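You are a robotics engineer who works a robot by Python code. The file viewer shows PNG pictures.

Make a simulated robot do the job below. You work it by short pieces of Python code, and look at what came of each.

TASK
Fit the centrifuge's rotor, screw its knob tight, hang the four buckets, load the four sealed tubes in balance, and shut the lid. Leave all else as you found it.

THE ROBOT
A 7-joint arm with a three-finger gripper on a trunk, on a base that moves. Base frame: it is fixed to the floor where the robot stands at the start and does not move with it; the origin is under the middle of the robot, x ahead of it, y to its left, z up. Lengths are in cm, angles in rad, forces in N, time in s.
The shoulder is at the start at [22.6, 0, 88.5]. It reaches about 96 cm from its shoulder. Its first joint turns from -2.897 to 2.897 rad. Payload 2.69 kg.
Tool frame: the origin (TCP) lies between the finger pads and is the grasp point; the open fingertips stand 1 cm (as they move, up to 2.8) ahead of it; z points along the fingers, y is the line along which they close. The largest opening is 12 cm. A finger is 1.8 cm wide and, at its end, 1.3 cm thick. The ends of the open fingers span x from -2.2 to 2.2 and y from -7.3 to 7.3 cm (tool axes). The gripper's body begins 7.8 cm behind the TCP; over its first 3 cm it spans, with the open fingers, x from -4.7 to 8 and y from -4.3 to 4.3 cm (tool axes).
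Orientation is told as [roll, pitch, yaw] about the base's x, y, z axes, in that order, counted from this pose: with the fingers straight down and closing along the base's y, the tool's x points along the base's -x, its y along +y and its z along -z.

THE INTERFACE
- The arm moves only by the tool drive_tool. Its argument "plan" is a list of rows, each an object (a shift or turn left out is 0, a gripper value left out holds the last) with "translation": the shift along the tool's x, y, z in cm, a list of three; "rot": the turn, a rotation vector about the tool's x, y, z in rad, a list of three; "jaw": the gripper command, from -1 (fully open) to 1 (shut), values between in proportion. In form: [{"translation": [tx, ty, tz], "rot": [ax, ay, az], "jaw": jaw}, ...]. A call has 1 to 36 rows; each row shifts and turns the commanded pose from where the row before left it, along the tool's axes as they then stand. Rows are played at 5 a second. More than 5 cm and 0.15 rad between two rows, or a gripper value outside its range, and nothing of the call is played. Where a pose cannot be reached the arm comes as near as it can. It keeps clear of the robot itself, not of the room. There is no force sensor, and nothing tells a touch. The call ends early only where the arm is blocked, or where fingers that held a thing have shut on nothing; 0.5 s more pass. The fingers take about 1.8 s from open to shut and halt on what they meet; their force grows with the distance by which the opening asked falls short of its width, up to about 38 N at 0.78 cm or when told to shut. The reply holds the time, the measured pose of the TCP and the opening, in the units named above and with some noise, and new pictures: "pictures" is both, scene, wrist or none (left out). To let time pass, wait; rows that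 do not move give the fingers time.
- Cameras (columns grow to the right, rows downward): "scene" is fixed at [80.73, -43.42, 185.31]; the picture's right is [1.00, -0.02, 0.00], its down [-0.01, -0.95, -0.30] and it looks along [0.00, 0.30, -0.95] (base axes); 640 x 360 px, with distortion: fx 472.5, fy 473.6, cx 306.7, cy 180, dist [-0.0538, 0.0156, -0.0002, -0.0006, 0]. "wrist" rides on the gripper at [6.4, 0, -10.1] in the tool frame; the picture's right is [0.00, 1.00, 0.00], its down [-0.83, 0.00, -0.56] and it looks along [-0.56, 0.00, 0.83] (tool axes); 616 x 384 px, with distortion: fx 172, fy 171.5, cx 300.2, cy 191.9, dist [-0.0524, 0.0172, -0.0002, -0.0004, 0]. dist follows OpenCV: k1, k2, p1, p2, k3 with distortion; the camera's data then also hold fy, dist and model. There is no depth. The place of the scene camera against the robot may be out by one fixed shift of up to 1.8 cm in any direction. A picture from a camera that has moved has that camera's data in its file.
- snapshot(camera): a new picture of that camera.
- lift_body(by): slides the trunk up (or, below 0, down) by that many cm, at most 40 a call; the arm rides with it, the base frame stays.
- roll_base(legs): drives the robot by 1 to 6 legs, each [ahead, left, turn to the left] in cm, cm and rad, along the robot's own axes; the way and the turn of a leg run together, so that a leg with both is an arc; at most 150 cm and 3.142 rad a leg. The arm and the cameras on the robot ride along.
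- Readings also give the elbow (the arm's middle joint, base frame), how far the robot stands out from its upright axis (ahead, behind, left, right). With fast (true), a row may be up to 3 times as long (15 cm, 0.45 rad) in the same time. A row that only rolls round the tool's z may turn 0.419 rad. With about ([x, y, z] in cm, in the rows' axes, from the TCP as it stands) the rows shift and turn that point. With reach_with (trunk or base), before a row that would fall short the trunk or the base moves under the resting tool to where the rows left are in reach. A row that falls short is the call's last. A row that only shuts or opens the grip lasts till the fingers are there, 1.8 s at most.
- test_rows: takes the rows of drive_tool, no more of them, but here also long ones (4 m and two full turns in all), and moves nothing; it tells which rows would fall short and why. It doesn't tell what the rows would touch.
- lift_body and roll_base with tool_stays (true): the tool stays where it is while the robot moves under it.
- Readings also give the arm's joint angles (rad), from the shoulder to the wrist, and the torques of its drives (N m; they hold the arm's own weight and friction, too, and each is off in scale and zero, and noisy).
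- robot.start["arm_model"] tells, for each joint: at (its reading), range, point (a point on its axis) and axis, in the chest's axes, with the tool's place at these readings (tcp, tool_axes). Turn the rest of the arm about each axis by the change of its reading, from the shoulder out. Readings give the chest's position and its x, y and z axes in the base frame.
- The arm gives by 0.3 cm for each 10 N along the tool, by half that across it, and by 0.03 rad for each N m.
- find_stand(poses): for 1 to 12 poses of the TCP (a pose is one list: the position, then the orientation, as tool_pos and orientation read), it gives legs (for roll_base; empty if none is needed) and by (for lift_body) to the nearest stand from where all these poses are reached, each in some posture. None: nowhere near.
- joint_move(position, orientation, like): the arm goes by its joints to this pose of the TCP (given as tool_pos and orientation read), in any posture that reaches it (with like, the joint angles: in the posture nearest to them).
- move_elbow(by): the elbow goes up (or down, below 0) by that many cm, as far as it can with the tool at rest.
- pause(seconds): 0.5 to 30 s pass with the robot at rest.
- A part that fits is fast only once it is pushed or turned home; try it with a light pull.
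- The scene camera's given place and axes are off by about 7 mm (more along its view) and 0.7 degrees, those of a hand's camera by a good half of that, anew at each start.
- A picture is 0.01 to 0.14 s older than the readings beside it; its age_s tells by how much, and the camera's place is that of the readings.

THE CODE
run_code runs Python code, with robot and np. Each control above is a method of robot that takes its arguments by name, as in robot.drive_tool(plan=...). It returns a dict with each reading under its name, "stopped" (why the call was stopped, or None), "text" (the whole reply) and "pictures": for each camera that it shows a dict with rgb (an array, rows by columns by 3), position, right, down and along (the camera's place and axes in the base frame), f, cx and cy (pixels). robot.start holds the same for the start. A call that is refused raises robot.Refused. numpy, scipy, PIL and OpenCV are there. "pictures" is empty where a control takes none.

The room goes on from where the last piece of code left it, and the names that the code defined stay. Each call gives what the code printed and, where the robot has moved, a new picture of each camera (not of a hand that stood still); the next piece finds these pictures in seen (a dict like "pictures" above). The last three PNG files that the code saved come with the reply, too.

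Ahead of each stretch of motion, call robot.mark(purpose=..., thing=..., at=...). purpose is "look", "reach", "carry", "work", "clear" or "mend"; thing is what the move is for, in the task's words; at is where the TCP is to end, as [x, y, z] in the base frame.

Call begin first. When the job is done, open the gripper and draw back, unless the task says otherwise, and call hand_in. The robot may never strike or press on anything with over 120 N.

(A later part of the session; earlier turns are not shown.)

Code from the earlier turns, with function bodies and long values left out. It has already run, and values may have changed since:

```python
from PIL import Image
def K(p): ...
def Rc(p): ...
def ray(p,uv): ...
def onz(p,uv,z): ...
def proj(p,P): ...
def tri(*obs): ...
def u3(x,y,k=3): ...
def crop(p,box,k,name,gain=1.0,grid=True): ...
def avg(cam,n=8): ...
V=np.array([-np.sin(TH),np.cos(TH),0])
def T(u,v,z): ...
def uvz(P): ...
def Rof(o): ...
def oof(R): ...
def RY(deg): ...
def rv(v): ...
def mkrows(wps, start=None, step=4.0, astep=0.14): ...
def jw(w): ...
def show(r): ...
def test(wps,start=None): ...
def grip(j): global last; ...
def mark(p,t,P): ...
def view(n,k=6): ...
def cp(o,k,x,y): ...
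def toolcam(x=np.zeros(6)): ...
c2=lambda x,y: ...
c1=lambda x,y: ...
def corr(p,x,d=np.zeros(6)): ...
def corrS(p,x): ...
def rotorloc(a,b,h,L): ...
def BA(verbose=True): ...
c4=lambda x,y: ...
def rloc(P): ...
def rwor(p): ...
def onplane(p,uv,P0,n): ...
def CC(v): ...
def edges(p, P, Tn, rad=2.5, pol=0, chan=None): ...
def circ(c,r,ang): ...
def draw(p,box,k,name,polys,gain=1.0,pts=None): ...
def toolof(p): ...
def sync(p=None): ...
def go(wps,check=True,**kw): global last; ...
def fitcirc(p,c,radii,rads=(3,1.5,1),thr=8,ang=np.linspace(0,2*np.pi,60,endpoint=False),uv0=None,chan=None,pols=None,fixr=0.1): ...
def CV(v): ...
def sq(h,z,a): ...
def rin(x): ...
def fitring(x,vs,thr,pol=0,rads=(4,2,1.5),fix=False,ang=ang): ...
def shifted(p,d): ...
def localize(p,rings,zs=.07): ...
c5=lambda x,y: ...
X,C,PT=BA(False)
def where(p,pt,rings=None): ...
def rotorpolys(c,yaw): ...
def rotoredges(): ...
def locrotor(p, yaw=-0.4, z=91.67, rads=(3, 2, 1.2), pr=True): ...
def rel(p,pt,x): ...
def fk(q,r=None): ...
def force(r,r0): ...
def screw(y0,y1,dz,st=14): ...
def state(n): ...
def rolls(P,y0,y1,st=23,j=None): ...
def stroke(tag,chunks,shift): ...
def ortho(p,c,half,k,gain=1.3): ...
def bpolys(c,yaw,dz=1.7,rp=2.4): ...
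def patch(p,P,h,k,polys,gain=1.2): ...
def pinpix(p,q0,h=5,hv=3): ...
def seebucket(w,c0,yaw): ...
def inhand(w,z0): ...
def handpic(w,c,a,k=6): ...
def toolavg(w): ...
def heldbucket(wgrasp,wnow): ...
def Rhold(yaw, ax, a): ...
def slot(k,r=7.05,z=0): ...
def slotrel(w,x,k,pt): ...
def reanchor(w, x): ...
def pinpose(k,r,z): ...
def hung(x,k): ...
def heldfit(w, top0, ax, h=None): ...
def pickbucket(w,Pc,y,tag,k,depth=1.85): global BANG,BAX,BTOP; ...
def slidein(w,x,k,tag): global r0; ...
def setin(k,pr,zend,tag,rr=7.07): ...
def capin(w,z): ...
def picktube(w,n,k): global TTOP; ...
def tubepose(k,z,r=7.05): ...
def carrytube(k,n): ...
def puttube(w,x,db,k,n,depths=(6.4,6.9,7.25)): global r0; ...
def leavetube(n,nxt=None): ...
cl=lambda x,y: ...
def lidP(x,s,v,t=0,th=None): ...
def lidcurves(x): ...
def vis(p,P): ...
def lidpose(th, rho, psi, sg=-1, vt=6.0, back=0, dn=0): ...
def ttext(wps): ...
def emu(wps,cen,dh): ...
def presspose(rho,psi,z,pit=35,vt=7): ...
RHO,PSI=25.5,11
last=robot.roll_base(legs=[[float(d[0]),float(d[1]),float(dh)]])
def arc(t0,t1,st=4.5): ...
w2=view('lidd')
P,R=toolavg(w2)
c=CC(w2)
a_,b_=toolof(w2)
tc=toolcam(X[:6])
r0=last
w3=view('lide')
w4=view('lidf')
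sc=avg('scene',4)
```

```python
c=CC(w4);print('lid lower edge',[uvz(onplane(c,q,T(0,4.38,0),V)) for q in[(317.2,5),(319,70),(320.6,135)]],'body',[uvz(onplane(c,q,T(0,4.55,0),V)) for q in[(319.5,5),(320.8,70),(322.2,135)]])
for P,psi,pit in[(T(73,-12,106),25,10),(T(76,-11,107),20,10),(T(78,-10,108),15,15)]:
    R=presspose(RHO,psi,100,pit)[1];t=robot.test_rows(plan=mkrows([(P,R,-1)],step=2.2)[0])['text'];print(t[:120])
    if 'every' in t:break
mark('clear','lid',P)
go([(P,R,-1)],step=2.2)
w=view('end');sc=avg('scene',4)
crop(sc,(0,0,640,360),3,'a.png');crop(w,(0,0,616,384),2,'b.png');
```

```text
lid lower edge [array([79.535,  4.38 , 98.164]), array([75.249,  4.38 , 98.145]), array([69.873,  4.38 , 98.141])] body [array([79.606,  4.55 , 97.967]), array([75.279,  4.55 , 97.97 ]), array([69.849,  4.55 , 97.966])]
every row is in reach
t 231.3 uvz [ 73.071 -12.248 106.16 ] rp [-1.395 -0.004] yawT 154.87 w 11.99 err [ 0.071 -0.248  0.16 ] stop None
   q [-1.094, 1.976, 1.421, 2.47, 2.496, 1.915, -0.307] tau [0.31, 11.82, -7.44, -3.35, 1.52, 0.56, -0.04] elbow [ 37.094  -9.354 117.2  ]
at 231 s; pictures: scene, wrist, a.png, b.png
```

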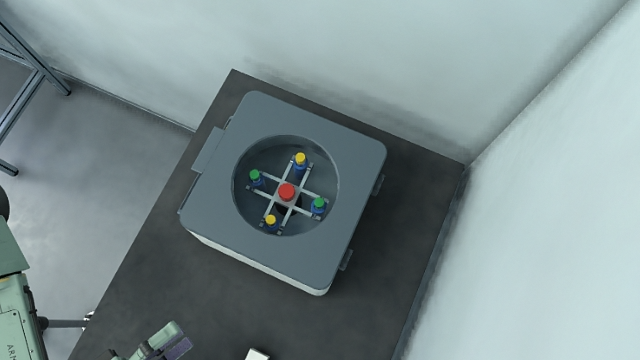

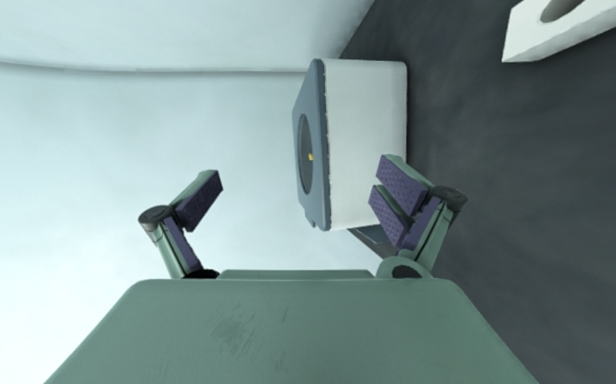

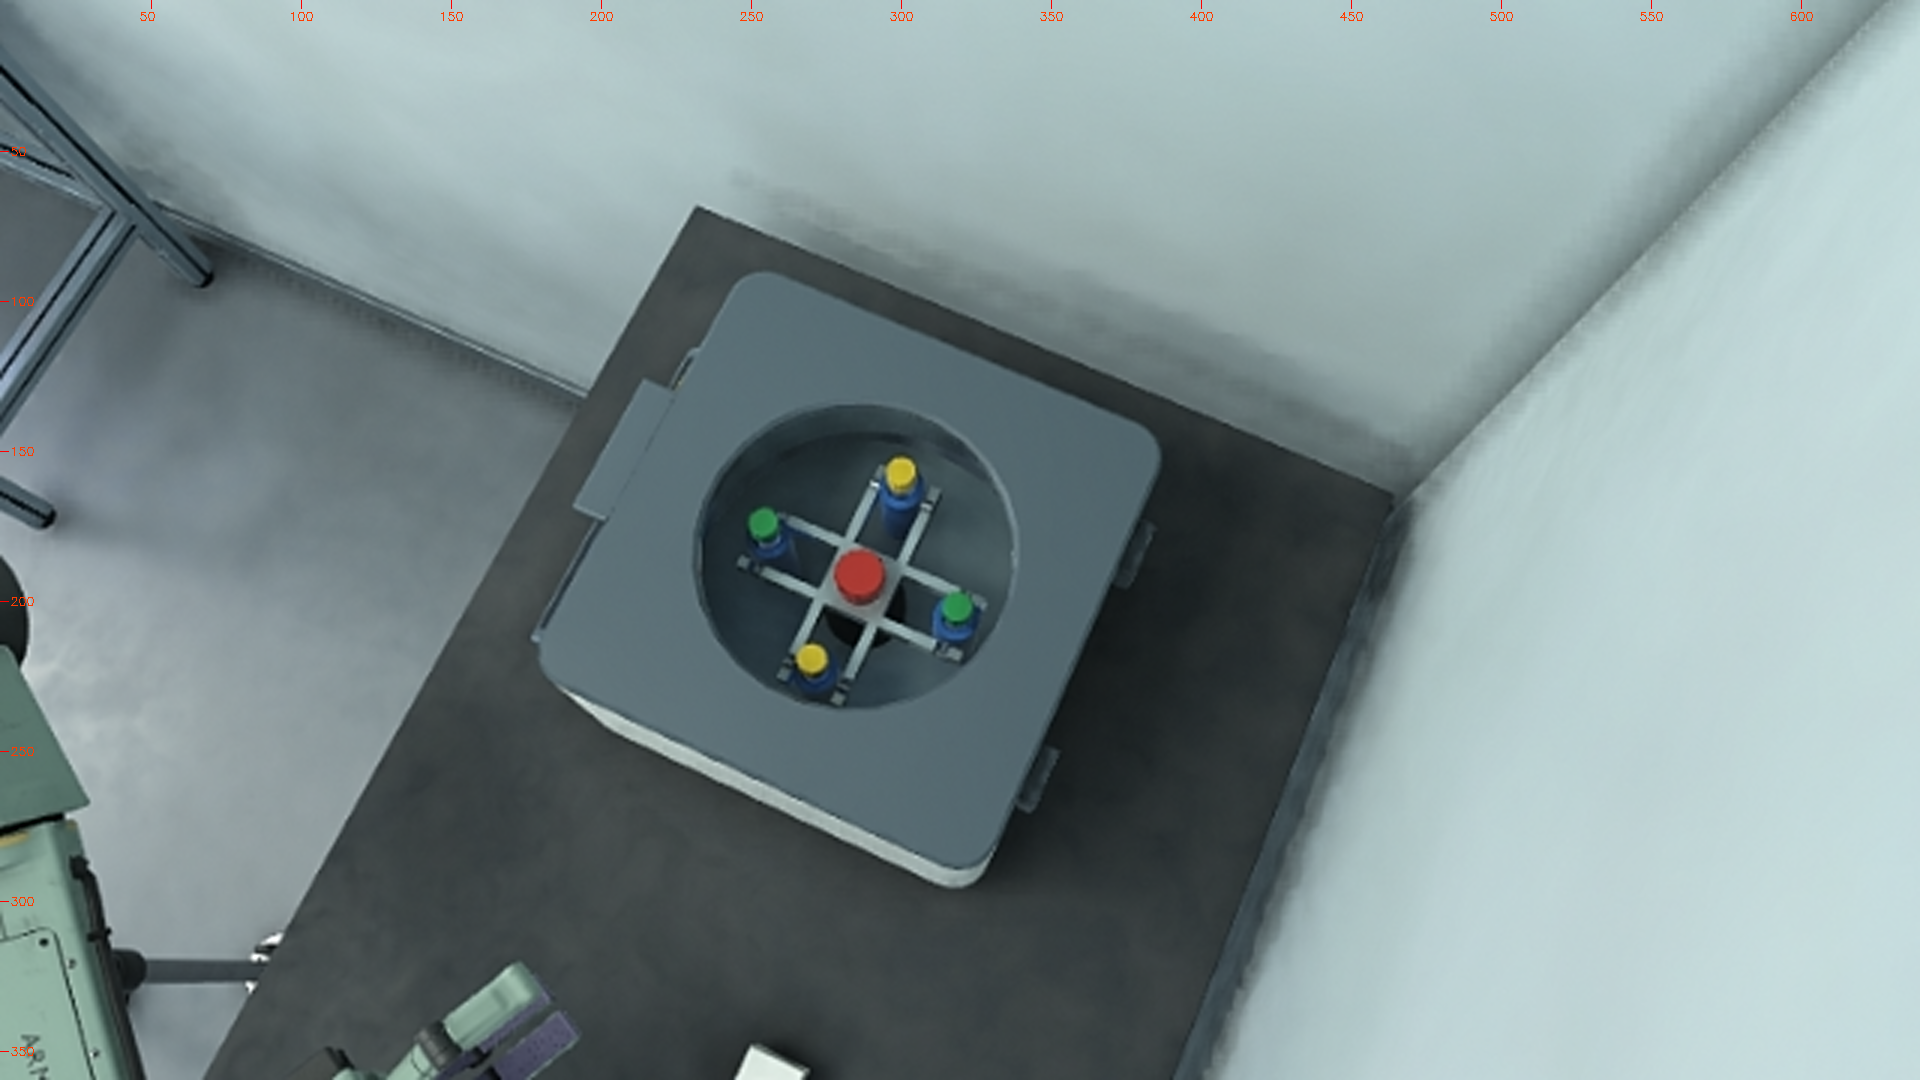

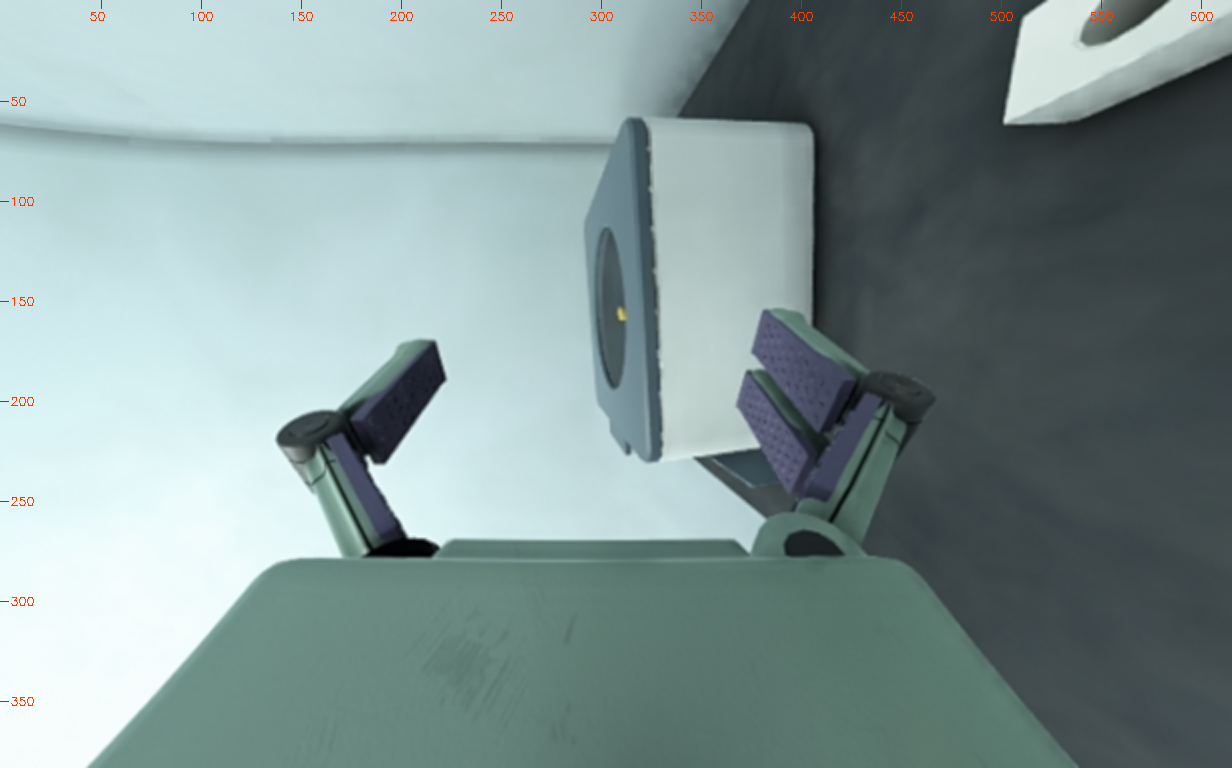

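Request:
hand_in()

```text
Handed in.
```

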